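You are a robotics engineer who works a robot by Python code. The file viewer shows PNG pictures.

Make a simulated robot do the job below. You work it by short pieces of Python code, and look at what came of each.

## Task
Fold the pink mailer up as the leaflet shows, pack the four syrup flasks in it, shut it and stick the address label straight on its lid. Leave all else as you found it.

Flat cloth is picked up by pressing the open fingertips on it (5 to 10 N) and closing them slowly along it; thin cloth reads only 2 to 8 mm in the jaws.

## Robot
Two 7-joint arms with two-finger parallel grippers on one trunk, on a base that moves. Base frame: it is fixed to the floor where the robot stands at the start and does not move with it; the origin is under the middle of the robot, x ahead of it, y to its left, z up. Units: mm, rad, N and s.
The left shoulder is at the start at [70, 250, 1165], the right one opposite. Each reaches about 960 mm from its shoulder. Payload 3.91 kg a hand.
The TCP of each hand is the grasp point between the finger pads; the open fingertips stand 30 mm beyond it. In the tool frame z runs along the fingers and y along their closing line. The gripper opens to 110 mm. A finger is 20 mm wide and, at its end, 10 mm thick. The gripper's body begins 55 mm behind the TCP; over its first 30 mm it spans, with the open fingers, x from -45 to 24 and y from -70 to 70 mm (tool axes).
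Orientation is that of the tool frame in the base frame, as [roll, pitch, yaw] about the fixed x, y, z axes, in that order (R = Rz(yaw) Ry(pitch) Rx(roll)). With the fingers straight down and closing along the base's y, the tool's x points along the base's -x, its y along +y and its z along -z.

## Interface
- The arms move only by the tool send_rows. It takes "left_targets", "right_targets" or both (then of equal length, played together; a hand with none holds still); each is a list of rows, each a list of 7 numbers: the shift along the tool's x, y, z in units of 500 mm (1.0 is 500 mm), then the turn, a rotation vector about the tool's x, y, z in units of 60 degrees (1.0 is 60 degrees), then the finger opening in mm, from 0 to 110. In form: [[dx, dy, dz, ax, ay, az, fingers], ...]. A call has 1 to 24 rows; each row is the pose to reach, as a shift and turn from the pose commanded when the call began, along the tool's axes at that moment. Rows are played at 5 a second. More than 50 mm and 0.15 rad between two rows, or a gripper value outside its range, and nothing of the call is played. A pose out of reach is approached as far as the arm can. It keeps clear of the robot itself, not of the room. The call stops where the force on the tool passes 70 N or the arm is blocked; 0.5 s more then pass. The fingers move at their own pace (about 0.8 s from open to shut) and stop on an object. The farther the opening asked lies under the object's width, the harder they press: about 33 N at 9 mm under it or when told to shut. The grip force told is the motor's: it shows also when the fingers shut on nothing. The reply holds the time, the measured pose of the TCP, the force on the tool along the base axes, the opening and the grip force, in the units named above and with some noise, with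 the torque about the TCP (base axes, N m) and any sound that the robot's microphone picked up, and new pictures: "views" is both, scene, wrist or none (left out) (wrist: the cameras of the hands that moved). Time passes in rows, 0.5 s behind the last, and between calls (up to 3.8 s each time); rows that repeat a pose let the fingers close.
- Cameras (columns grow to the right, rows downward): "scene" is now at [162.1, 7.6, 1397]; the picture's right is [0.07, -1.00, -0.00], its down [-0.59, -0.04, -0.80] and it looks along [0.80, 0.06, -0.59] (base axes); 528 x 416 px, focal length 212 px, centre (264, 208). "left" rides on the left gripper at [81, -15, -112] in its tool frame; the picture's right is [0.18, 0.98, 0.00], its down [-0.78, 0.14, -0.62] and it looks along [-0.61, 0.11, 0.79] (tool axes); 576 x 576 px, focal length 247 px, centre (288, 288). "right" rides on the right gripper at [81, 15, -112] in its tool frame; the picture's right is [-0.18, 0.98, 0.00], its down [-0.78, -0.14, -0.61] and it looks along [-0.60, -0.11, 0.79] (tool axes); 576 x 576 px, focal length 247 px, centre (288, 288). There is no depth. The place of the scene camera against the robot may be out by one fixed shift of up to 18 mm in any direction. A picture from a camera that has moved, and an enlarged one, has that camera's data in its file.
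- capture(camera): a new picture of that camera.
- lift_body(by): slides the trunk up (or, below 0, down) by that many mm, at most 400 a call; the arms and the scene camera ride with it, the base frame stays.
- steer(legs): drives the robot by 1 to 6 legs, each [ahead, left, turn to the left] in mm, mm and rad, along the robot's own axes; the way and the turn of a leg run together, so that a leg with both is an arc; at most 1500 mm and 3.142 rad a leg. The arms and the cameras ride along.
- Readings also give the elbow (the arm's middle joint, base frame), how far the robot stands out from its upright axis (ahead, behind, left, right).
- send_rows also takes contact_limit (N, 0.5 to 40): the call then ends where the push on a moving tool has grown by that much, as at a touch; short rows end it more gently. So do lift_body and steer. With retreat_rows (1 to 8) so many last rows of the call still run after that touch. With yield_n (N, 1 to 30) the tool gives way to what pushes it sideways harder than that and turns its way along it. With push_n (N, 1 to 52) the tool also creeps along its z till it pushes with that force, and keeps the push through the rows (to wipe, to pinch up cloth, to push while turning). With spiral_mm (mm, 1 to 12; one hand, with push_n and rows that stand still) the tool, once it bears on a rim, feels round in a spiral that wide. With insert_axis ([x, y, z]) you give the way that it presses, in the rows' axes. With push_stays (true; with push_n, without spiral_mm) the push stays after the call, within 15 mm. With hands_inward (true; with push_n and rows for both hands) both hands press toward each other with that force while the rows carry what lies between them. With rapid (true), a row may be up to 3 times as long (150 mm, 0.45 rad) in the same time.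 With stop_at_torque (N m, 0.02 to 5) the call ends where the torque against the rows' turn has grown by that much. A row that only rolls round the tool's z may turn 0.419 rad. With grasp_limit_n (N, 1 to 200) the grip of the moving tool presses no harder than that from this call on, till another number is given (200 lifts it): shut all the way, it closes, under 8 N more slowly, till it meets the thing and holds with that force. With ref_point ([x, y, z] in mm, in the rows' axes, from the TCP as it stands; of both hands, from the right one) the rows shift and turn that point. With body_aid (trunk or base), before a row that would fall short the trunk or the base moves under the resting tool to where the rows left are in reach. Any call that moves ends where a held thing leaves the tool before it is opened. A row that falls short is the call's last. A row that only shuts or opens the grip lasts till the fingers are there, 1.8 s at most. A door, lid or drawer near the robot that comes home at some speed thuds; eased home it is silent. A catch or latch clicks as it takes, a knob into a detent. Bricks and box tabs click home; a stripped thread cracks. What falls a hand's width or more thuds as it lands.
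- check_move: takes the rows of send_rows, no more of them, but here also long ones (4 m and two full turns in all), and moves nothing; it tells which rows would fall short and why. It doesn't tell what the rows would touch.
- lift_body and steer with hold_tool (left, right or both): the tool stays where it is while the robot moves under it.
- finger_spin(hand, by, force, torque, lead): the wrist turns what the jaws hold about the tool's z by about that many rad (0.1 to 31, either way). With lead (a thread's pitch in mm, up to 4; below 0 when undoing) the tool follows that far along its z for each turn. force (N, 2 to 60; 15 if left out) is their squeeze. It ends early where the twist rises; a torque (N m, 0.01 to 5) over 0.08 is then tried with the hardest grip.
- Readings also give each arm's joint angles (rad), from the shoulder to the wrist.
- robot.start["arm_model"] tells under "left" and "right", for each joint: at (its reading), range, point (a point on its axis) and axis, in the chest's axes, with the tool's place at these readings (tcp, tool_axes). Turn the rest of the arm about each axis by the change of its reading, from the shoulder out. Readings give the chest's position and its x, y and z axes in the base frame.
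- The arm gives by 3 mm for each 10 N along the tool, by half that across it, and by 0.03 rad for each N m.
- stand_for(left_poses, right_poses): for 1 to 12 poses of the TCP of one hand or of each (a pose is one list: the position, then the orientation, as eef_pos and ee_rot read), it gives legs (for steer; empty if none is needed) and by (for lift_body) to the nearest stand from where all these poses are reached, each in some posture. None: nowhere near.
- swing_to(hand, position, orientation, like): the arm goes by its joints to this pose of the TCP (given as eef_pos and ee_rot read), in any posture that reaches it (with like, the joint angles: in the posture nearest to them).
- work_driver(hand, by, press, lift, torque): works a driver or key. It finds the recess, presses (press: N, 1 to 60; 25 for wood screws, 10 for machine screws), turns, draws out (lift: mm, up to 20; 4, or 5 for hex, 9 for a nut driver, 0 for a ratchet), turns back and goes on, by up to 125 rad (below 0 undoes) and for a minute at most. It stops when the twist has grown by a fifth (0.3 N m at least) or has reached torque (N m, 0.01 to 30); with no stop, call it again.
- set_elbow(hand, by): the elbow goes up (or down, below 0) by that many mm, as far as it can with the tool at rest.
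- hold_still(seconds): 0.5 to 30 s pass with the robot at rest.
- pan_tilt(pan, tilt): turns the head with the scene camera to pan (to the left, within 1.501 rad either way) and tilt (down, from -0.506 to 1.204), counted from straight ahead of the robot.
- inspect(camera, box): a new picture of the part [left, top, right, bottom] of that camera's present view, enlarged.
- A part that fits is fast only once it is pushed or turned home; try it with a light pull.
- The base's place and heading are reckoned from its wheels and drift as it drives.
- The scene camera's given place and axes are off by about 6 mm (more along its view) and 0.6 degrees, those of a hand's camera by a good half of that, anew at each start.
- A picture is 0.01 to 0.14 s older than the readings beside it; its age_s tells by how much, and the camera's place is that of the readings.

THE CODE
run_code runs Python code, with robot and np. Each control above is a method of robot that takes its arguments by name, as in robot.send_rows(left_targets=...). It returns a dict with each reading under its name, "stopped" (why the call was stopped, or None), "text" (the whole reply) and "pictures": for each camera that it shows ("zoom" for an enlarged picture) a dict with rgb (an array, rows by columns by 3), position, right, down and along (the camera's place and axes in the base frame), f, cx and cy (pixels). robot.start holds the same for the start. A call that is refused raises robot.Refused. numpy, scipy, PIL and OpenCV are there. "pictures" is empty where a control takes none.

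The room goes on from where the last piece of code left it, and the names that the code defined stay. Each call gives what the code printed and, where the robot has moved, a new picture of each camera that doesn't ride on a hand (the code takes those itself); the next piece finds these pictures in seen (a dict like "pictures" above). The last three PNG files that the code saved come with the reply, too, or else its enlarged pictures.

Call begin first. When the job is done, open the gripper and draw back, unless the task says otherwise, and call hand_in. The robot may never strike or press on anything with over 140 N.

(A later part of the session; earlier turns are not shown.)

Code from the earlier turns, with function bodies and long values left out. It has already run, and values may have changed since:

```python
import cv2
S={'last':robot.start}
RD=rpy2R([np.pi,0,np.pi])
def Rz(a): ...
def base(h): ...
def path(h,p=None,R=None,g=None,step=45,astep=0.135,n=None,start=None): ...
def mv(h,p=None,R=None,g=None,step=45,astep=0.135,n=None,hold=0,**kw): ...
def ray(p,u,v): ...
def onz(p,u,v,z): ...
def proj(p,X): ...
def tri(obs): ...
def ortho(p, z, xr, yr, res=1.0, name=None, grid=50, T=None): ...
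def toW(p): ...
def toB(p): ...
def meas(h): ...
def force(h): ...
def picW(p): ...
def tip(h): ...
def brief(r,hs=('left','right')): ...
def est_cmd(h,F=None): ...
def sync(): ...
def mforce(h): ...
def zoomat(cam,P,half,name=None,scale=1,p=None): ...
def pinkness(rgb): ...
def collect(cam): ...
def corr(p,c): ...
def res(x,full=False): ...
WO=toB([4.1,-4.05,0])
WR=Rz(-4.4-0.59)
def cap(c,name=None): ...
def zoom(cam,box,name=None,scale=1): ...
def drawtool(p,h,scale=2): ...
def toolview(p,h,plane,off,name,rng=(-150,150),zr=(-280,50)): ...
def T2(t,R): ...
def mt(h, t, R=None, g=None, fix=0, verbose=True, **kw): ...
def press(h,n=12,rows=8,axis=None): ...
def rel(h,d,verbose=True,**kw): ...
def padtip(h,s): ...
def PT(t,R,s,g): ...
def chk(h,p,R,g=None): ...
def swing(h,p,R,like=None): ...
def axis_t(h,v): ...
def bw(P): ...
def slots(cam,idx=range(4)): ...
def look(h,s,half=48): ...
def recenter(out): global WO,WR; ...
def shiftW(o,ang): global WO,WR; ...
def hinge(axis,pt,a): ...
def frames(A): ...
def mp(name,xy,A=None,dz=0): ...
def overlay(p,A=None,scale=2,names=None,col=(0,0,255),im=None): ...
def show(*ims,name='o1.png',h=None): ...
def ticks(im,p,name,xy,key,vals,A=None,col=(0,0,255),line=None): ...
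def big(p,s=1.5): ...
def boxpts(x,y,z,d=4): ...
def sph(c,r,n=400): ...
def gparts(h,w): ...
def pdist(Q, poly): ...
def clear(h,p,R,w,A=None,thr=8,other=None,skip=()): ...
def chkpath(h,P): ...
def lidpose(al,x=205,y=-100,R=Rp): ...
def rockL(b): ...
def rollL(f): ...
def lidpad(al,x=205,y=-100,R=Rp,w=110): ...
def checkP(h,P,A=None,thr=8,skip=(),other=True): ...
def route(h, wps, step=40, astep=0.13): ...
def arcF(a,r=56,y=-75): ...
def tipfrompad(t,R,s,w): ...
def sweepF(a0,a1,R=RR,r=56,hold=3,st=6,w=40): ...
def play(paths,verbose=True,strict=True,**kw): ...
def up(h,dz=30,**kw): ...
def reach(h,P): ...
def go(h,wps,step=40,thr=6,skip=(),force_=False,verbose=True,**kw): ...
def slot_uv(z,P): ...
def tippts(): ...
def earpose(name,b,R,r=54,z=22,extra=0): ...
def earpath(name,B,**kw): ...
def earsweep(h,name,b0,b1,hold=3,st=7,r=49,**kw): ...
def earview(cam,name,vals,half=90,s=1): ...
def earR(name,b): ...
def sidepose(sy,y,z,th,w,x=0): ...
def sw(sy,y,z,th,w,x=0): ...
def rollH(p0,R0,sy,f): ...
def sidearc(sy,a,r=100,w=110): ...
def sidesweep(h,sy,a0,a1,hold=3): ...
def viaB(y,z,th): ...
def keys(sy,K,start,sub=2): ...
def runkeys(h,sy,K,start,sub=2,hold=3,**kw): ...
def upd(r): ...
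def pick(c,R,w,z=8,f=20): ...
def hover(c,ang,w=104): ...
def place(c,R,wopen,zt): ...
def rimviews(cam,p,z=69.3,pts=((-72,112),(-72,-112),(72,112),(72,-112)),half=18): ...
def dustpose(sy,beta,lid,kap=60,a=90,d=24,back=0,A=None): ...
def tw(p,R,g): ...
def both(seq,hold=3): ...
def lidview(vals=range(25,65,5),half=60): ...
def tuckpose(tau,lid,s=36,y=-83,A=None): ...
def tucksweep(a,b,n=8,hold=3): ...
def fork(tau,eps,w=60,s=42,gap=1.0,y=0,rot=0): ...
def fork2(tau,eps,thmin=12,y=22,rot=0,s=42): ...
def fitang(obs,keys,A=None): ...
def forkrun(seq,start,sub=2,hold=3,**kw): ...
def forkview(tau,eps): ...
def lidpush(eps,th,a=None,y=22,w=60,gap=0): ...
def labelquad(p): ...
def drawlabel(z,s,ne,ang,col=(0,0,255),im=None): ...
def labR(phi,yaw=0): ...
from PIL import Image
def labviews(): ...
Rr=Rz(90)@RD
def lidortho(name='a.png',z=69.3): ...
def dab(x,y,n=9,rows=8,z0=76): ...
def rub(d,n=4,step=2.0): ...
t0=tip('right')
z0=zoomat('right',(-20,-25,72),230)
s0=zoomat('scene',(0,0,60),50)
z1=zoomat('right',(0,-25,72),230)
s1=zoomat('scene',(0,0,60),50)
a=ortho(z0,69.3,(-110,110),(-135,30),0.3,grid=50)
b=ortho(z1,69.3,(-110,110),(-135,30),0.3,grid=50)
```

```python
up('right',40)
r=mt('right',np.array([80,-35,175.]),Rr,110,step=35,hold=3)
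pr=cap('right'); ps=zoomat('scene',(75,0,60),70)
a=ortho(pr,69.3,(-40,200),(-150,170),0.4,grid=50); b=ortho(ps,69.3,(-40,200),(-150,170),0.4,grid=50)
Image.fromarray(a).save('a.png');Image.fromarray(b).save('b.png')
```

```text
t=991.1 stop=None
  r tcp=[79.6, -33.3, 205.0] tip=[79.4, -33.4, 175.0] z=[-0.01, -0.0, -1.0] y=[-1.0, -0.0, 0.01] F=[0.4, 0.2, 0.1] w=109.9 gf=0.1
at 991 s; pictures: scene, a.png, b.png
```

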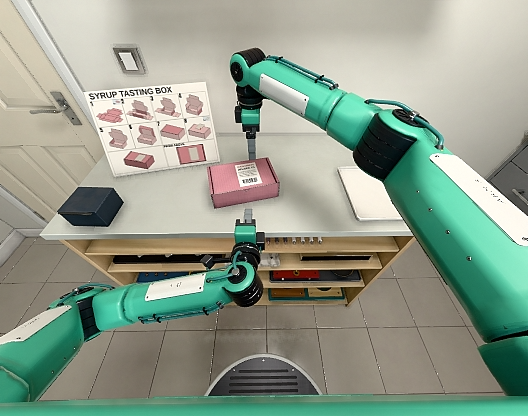

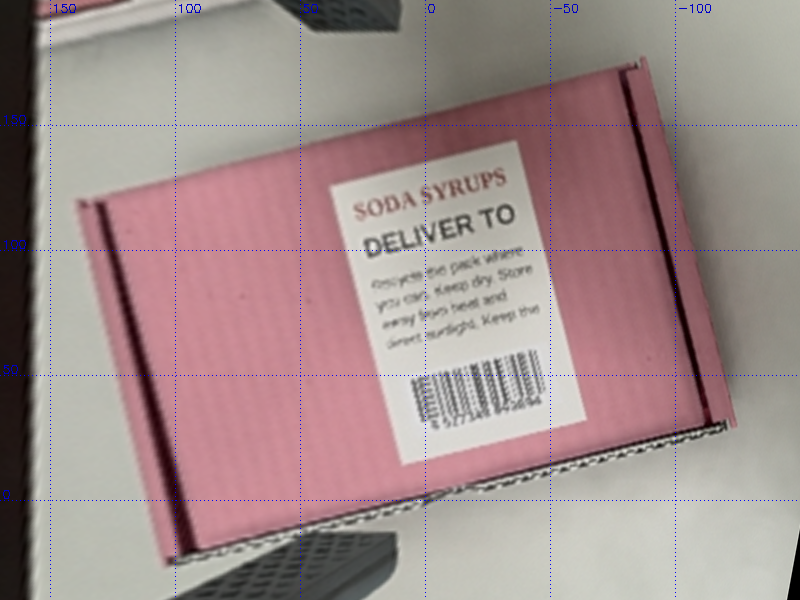

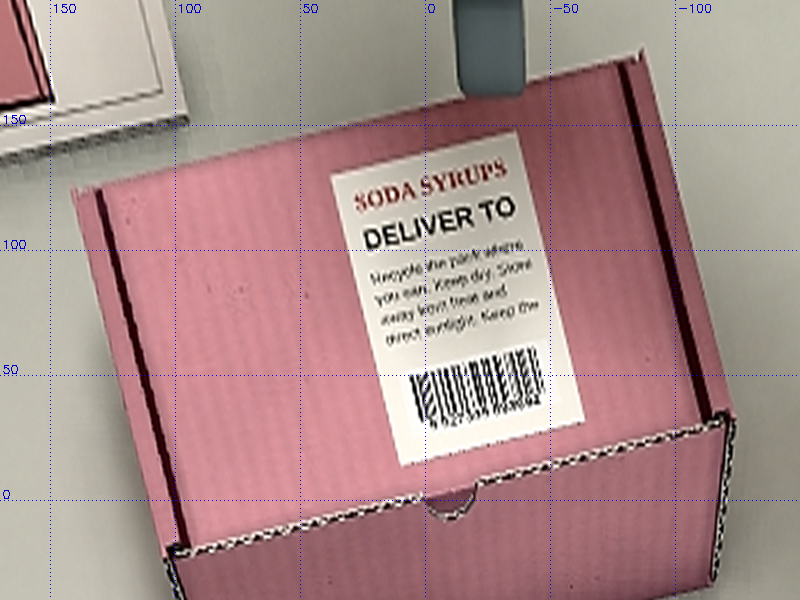

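```python
P=[(np.array([68,80,150.]),Rr,70),(np.array([68,168,130.]),Rr,70),(np.array([68,168,24.]),Rr,70),(np.array([68,43,24.]),Rr,70)]
Pc=route('right',P,12,0.1)
print(checkP('right',Pc,thr=40))
try:
    print(reach('right',route('right',P[:2],40)))
except Exception as e: print('ERR',e)
```

```text
{('fing+', 'L'): (0.0, 30), ('tip+', 'table'): (24.0, 26), ('tip-', 'table'): (24.0, 26), ('tip+', 'floor'): (21.6, 30), ('tip+', 'BL'): (0.0, 30), ('tip+', 'L'): (0.0, 30), ('tip+', 'Ls'): (19.5, 30), ('tip+', 'Li'): (0.0, 31), ('tip+', 'dL'): (0.0, 31), ('fing+', 'lid'): (0.0, 31), ('fing+', 'FL'): (24.2, 30), ('fing+', 'BL'): (0.0, 30), ('fing+', 'Ls'): (0.0, 30), ('fing+', 'Li'): (0.0, 31), ('fing+', 'dL'): (0.0, 31), ('tip-', 'L'): (27.0, 30), ('fing-', 'L'): (27.0, 30), ('tip+', 'lid'): (18.3, 31), ('tip+', 'FL'): (28.0, 30), ('tip-', 'B'): (27.5, 30), ('tip-', 'BL'): (28.7, 30), ('fing-', 'B'): (27.5, 30), ('fing-', 'BL'): (28.7, 30), ('fing-', 'Ls'): (31.0, 30), ('fing-', 'Li'): (31.0, 30), ('body', 'L'): (39.3, 29), ('body', 'Ls'): (38.1, 29), ('tip-', 'floor'): (35.9, 30), ('tip-', 'lid'): (34.5, 31), ('tip-', 'Ls'): (36.6, 30), ('tip-', 'Li'): (32.1, 30), ('tip-', 'dL'): (34.7, 32), ('fing-', 'lid'): (28.7, 31), ('fing-', 'dL'): (31.2, 31), ('body', 'B'): (39.6, 29), ('body', 'lid'): (38.4, 30), ('body', 'Li'): (39.3, 29), ('body', 'dL'): (39.6, 30)}
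ERR right hand would fall short: row 4, 5, 6 (row 4: joint 2 at its end (1 is at the shoulder); short by 21.0 mm and 0.0 rad; no clear posture reaches the last pose from here; it does with the base 71.0 mm ahead and 71.0 to the left; with body_aid the robot looks for a place from which the rows are in reach)
at 991 s; pictures: scene
```

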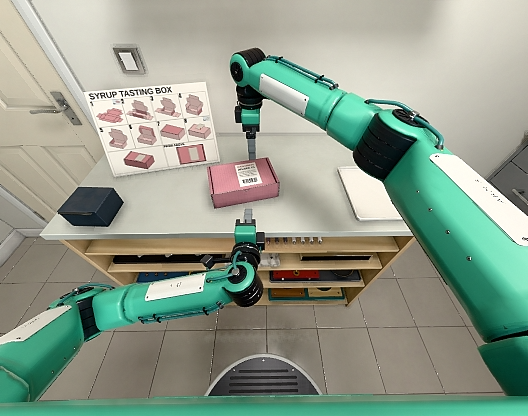

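```python
WO0,WR0=WO.copy(),WR.copy()
shiftW(np.array([74.9,7.4,0]),14.06)
print(tip('right').round(1),tip('left').round(1))
Rr=meas('right')[1].copy(); Rr=Rz(90-14.06)@RD
r=go('right',[(np.array([0,-25,130.]),Rr,0),(np.array([-21,-21,90.]),Rr,0)])
for (x,y) in [(-22,-21),(-22,-45),(20,-45),(20,-21),(20,3),(-22,3),(-1,-21)]:
    r=dab(x,y,10 if (x,y)!=(-1,-21) else 13,7)
    up('right',6)
r=go('right',[(np.array([-10,-40,120.]),Rr,0),(np.array([5,-45,170.]),Rr,110)])
r=mt('right',np.array([5,-45,170.]),Rr,110,hold=3)
zr=zoomat('right',(0,0,70),170)
Image.fromarray(ortho(zr,69.3,(-95,95),(-135,135),0.25,grid=0)).save('a.png')
```

```text
W origin [ 734.1 -210.   880.5] heading 9.66
[ -5.5 -40.7 175. ] [-197.    17.4   97.3]
t=992.6 stop=None
  r tcp=[-21.8, -23.8, 119.0] tip=[-21.8, -23.9, 89.0] z=[0.0, -0.0, -1.0] y=[-0.97, 0.24, -0.0] F=[-0.5, -0.0, -1.0] w=0.1 gf=22.6
  ** stopped: stopped in row 8 (right hand): the force on the tool changed by as much as was asked; the commanded pose now l
dab -22 -21 touch [-18.9 -20.1  67.9] pressed [-18.8 -20.1  67.6] F [-1.   0.4  8.8] None []
  ** stopped: stopped in row 8 (right hand): the force on the tool changed by as much as was asked; the commanded pose now l
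dab -22 -45 touch [-21.1 -44.6  68. ] pressed [-21.1 -44.6  67.6] F [-1.2  0.3  8.6] None []
  ** stopped: stopped in row 7 (right hand): the force on the tool changed by as much as was asked; the commanded pose now l
dab 20 -45 touch [ 20.1 -45.3  69.6] pressed [ 20.2 -45.3  69.2] F [ 0.1 -0.5  8.3] None []
  ** stopped: stopped in row 7 (right hand): the force on the tool changed by as much as was asked; the commanded pose now l
dab 20 -21 touch [ 19.9 -20.6  68.5] pressed [ 20.4 -21.1  68.2] F [-0.4 -0.4  8.9] None []
  ** stopped: stopped in row 7 (right hand): the force on the tool changed by as much as was asked; the commanded pose now l
dab 20 3 touch [21.6  5.2 68.8] pressed [21.3  5.1 68.4] F [2.4 1.  8.9] None []
  ** stopped: stopped in row 8 (right hand): the force on the tool changed by as much as was asked; the commanded pose now l
dab -22 3 touch [-23.3   1.1  67.2] pressed [-23.3   1.2  66.8] F [-1.1  0.2  8.7] None []
  ** stopped: stopped in row 7 (right hand): the force on the tool changed by as much as was asked; the commanded pose now l
dab -1 -21 touch [ -1.  -21.4  68.2] pressed [ -1.1 -21.3  67.8] F [-1.5  0.  11. ] None []
t=1030.0 stop=None
  r tcp=[4.5, -47.2, 200.0] tip=[4.5, -47.2, 170.0] z=[0.0, 0.0, -1.0] y=[-0.97, 0.24, -0.0] F=[0.3, -0.1, 0.6] w=109.9 gf=0.0
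t=1030.8 stop=None
  r tcp=[4.9, -44.9, 200.5] tip=[4.9, -44.9, 170.5] z=[0.0, 0.0, -1.0] y=[-0.97, 0.24, -0.0] F=[-0.2, 0.1, -0.5] w=109.9 gf=0.1
at 1031 s; pictures: scene, a.png
```

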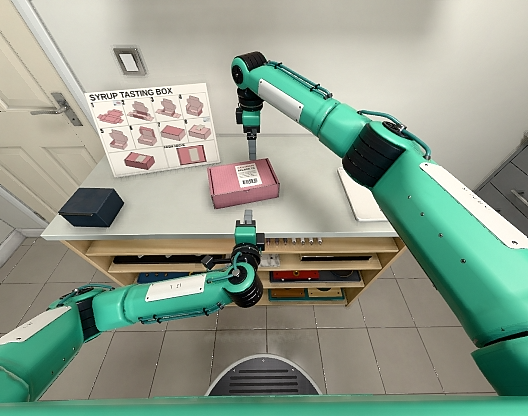

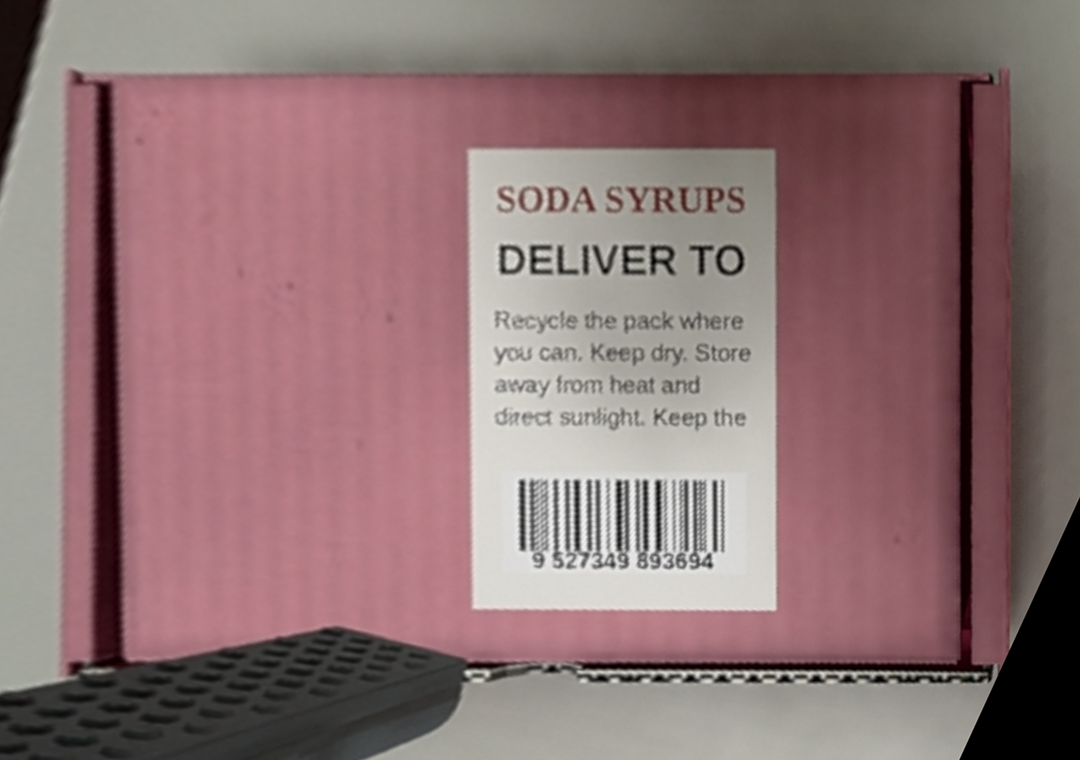

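```python
WO1,WR1=WO.copy(),WR.copy()
def W0to1(p): return WR1.T@(WR0@np.array(p,float)+WO0-WO1)
Q=WR1.T@WR0
r=go('right',[(W0to1([40,-150,230]),Q@Rz(90)@RD,110),(W0to1([-60,-330,260]),Q@Rz(90)@RD,110)])
RLd=Q@labR(90)
wps=[(W0to1([-120,40,150]),Q@labR(25),40),(W0to1([-30,150,150]),Q@labR(70),70),(W0to1([68,172,125]),RLd,70)]
print(checkP('left',route('left',wps,12,0.1),thr=25))
try:
    P=route('left',wps+[(W0to1([68,172,24]),RLd,70),(W0to1([68,43,24]),RLd,70)],50); print(len(P)); print(reach('left',P))
except Exception as e: print('ERR',e)
s0=robot.start['pictures']['scene']['rgb']
show(cv2.resize(s0,None,fx=1.6,fy=1.6),cv2.resize(cap('scene')['rgb'],None,fx=1.6,fy=1.6))
```

```text
t=1034.0 stop=None
  r tcp=[-210.4, -292.3, 290.3] tip=[-210.3, -292.2, 260.3] z=[0.0, 0.0, -1.0] y=[-0.97, 0.24, -0.0] F=[-0.2, 0.2, -0.4] w=109.9 gf=0.1
{}
19
None
at 1034 s; pictures: scene, o1.png
```

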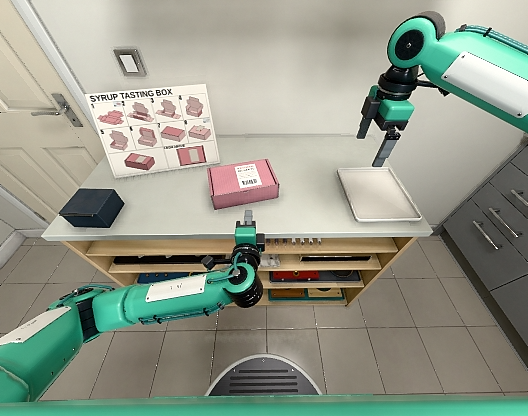

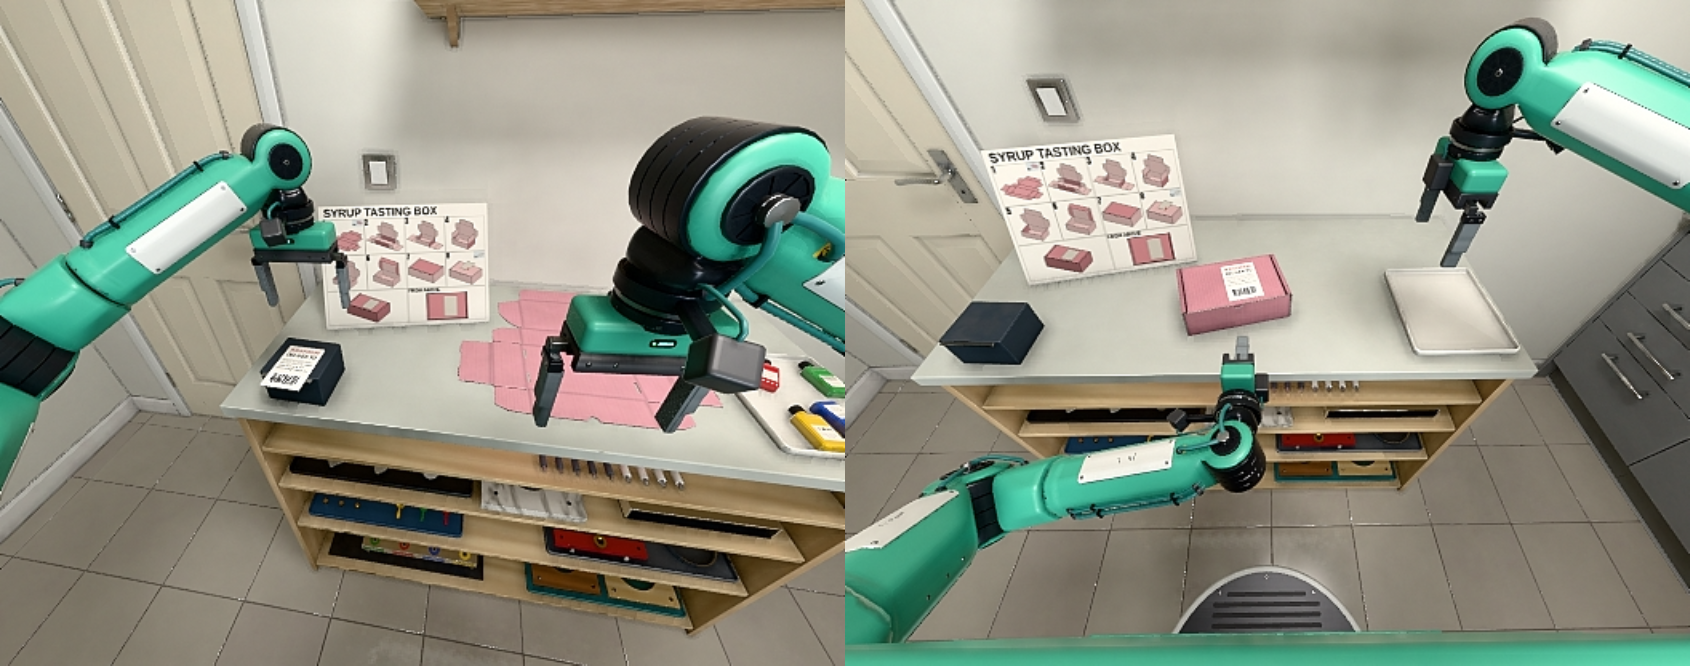

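```python
r=go('left',wps,step=35)
pl=cap('left')
Image.fromarray(pl['rgb']).resize((900,900),Image.LANCZOS).save('a.png')
Image.fromarray(cap('scene')['rgb']).resize((1056,832),Image.LANCZOS).save('b.png')
```

```text
t=1037.8 stop=None
  l tcp=[33.9, 165.1, 153.8] tip=[33.8, 165.0, 123.8] z=[-0.0, -0.0, -1.0] y=[0.97, -0.24, -0.0] F=[0.6, -0.0, 0.8] w=70.0 gf=0.0
at 1038 s; pictures: scene, a.png, b.png
```

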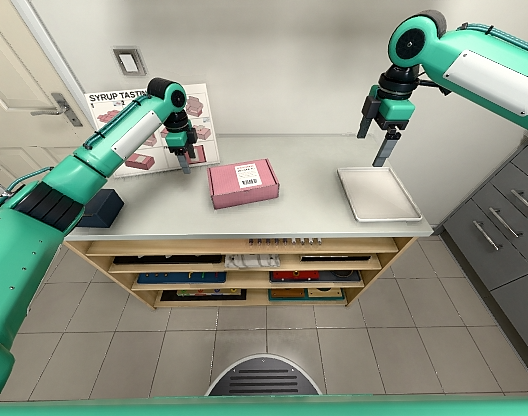

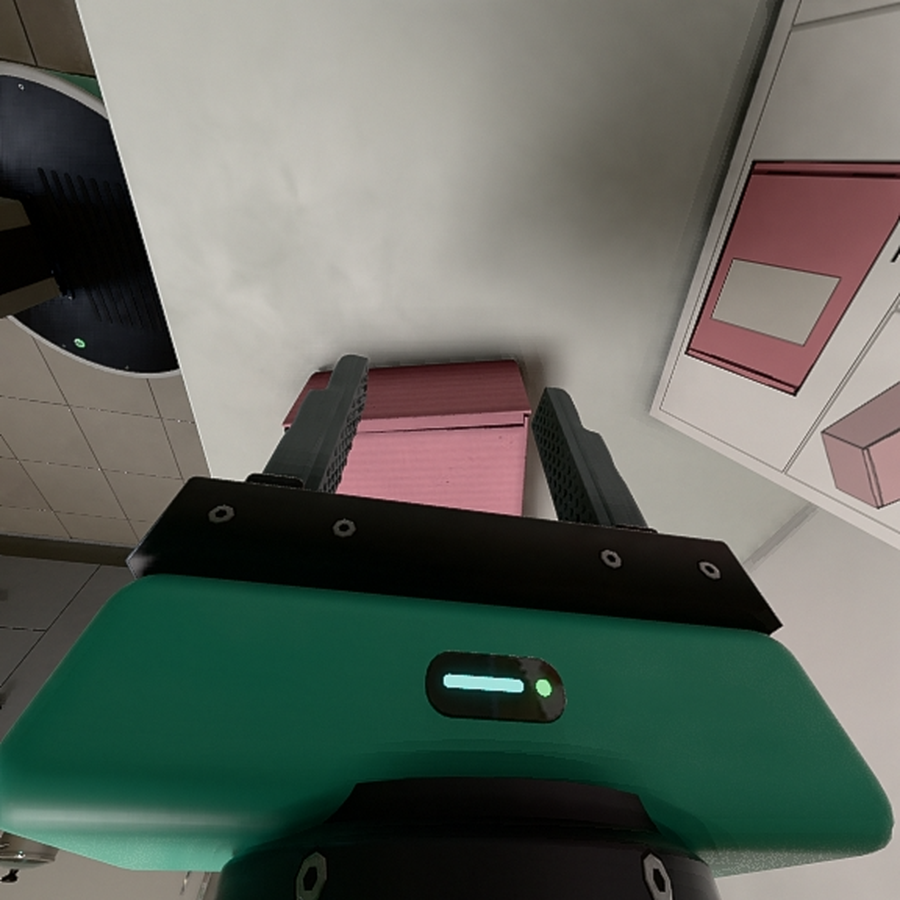

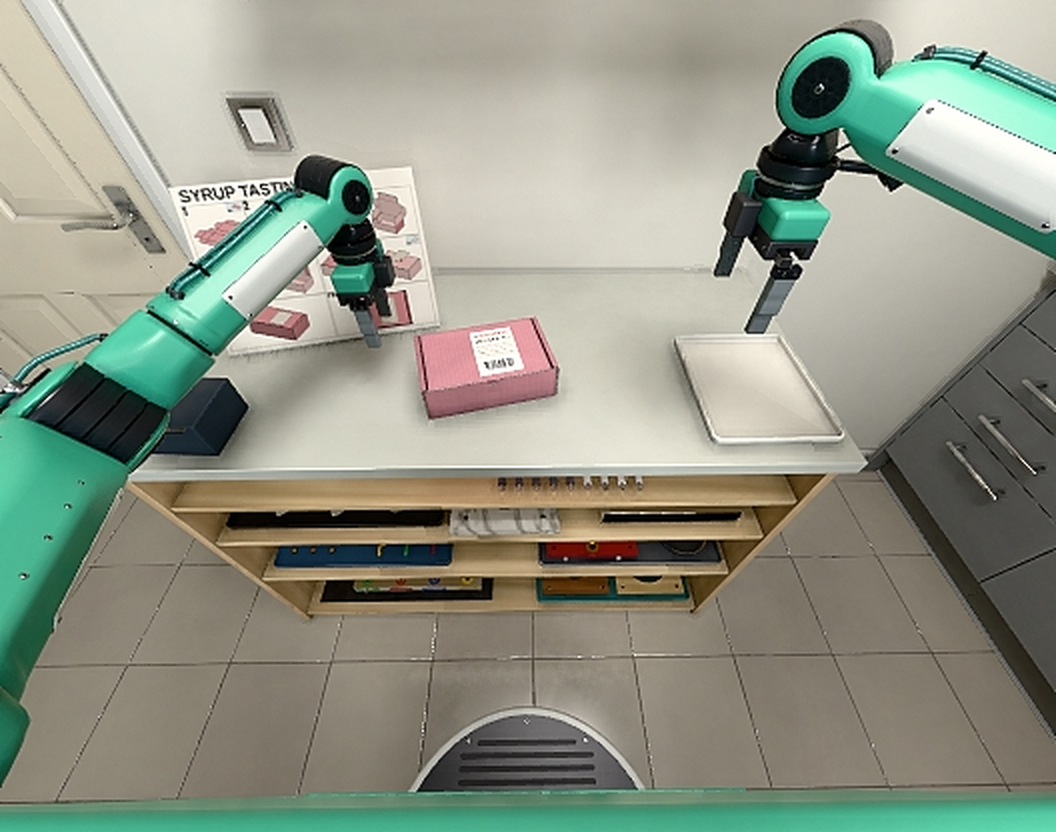

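```python
r=go('left',[(W0to1([66,168,26]),RLd,70)],step=20)
r=mt('left',W0to1([66,45,26]),RLd,70,step=6,contact_limit=10)
Image.fromarray(zoomat('scene',W0to1([75,-60,60]),70)['rgb']).save('a.png')
```

```text
t=1040.0 stop=None
  l tcp=[29.1, 158.1, 59.5] tip=[29.1, 158.2, 29.5] z=[0.0, 0.0, -1.0] y=[0.97, -0.24, -0.0] F=[1.0, 0.1, -0.1] w=70.0 gf=0.0
t=1045.3 stop=None
  l tcp=[1.8, 39.0, 54.1] tip=[1.8, 39.1, 24.1] z=[-0.0, 0.0, -1.0] y=[0.97, -0.24, -0.0] F=[-0.5, 1.4, 0.6] w=70.0 gf=0.1
at 1045 s; pictures: scene, a.png
```

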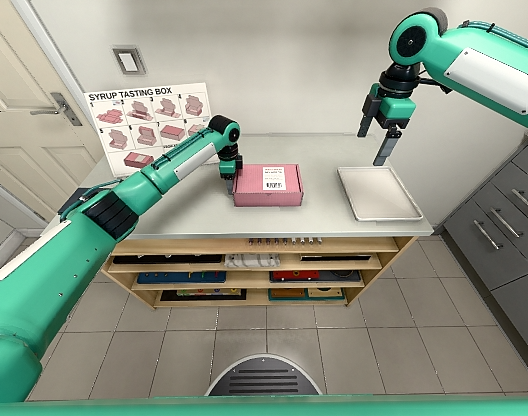

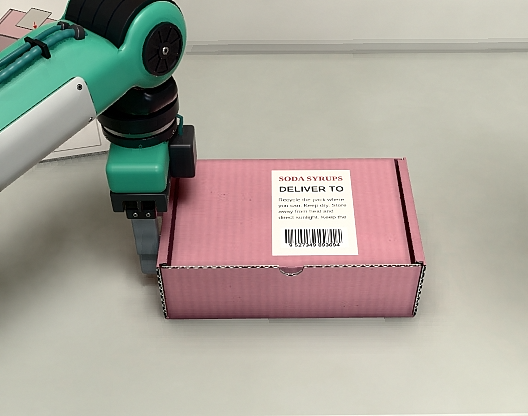

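```python
r=mt('left',W0to1([66,75,28]),RLd,70,step=10)
r=mt('left',W0to1([60,85,160]),RLd,70,step=30)
r=mt('left',W0to1([-90,230,250]),RLd,110,step=35,hold=3)
r=upd(robot.hold_still(seconds=10)); print([l for l in r['text'].split('\n') if 'heard' in l or 'sound' in l])
zs=zoomat('scene',W0to1([72,-85,50]),45)
Image.fromarray(zs['rgb']).resize((1056,832),Image.LANCZOS).save('a.png')
Image.fromarray(cap('scene')['rgb']).resize((1056,832),Image.LANCZOS).save('b.png')
T0=(W0to1([0,0,0]),Q)
Image.fromarray(ortho(zs,69.3,(-30,180),(-230,60),0.3,grid=50,T=T0)).save('c.png')
print(S['last']['left_grip_width'],S['last']['right_grip_width'])
```

```text
t=1046.3 stop=None
  l tcp=[6.9, 68.3, 58.7] tip=[7.1, 68.1, 28.7] z=[0.01, -0.01, -1.0] y=[0.97, -0.25, 0.01] F=[-0.1, -0.6, 0.1] w=70.0 gf=0.1
t=1047.8 stop=None
  l tcp=[4.8, 78.7, 189.5] tip=[4.8, 78.7, 159.5] z=[-0.0, -0.0, -1.0] y=[0.97, -0.24, -0.0] F=[-0.7, 0.6, 0.4] w=70.0 gf=0.1
t=1050.2 stop=None
  l tcp=[-106.0, 253.6, 278.7] tip=[-106.1, 253.6, 248.7] z=[-0.0, -0.0, -1.0] y=[0.97, -0.24, -0.0] F=[-0.2, 0.1, -0.8] w=110.1 gf=0.1
[]
110.1 109.9
at 1060 s; pictures: scene, a.png, b.png, c.png
```

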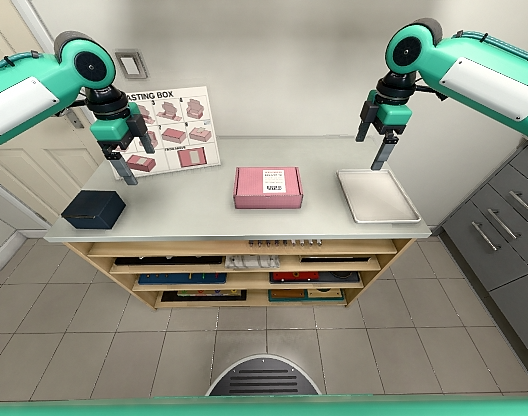

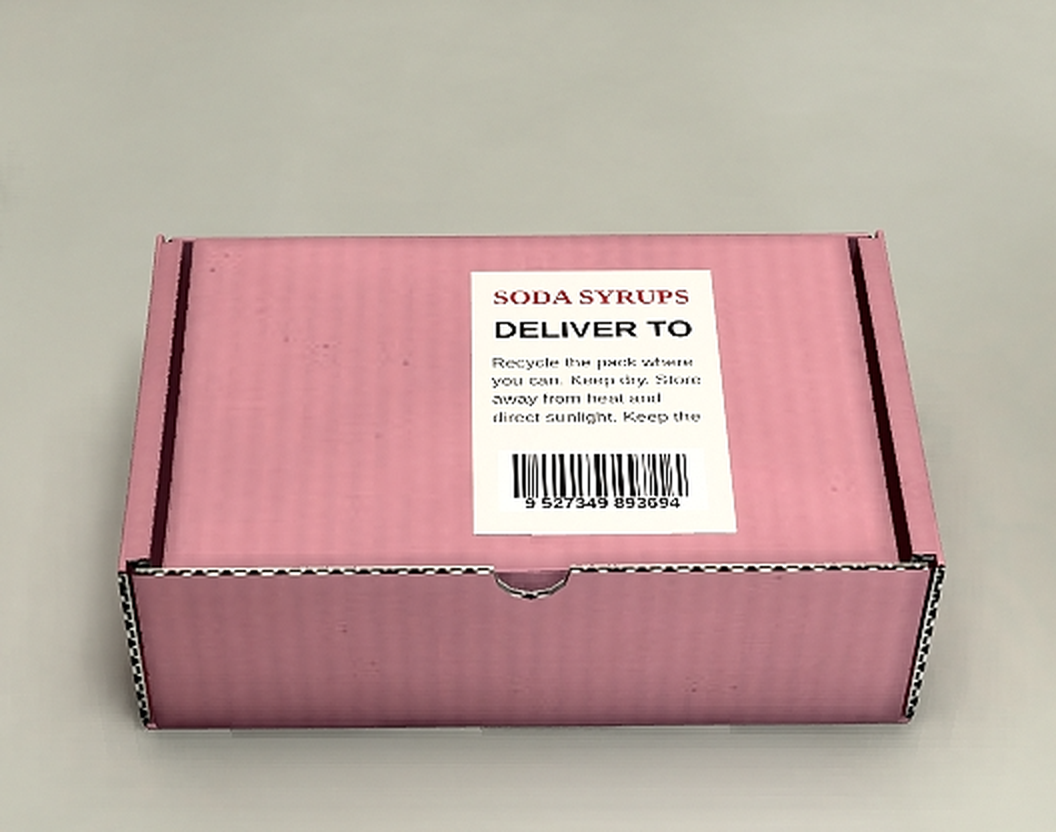

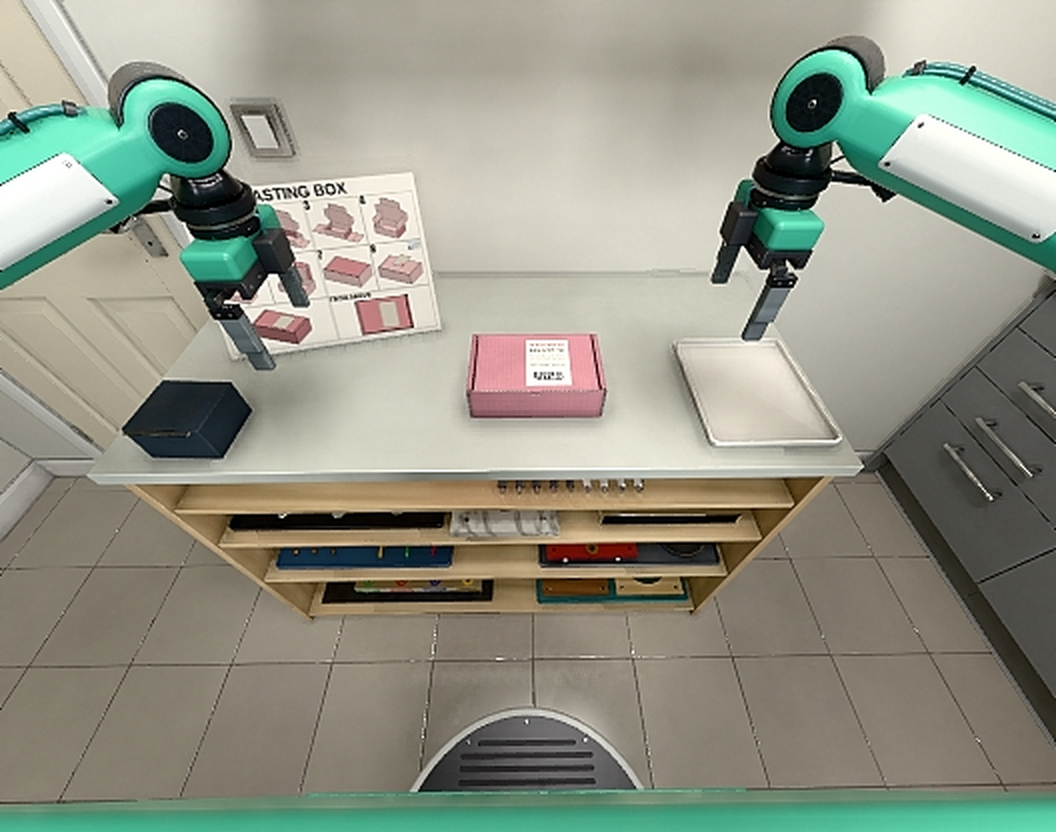

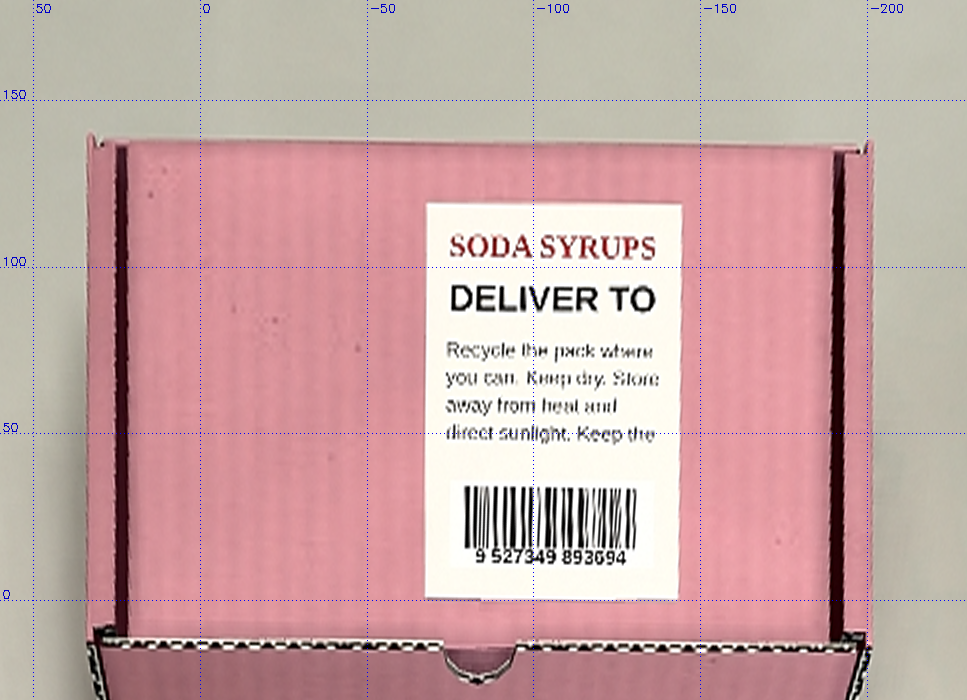

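Request:
hand_in()

```text
Handed in.
```

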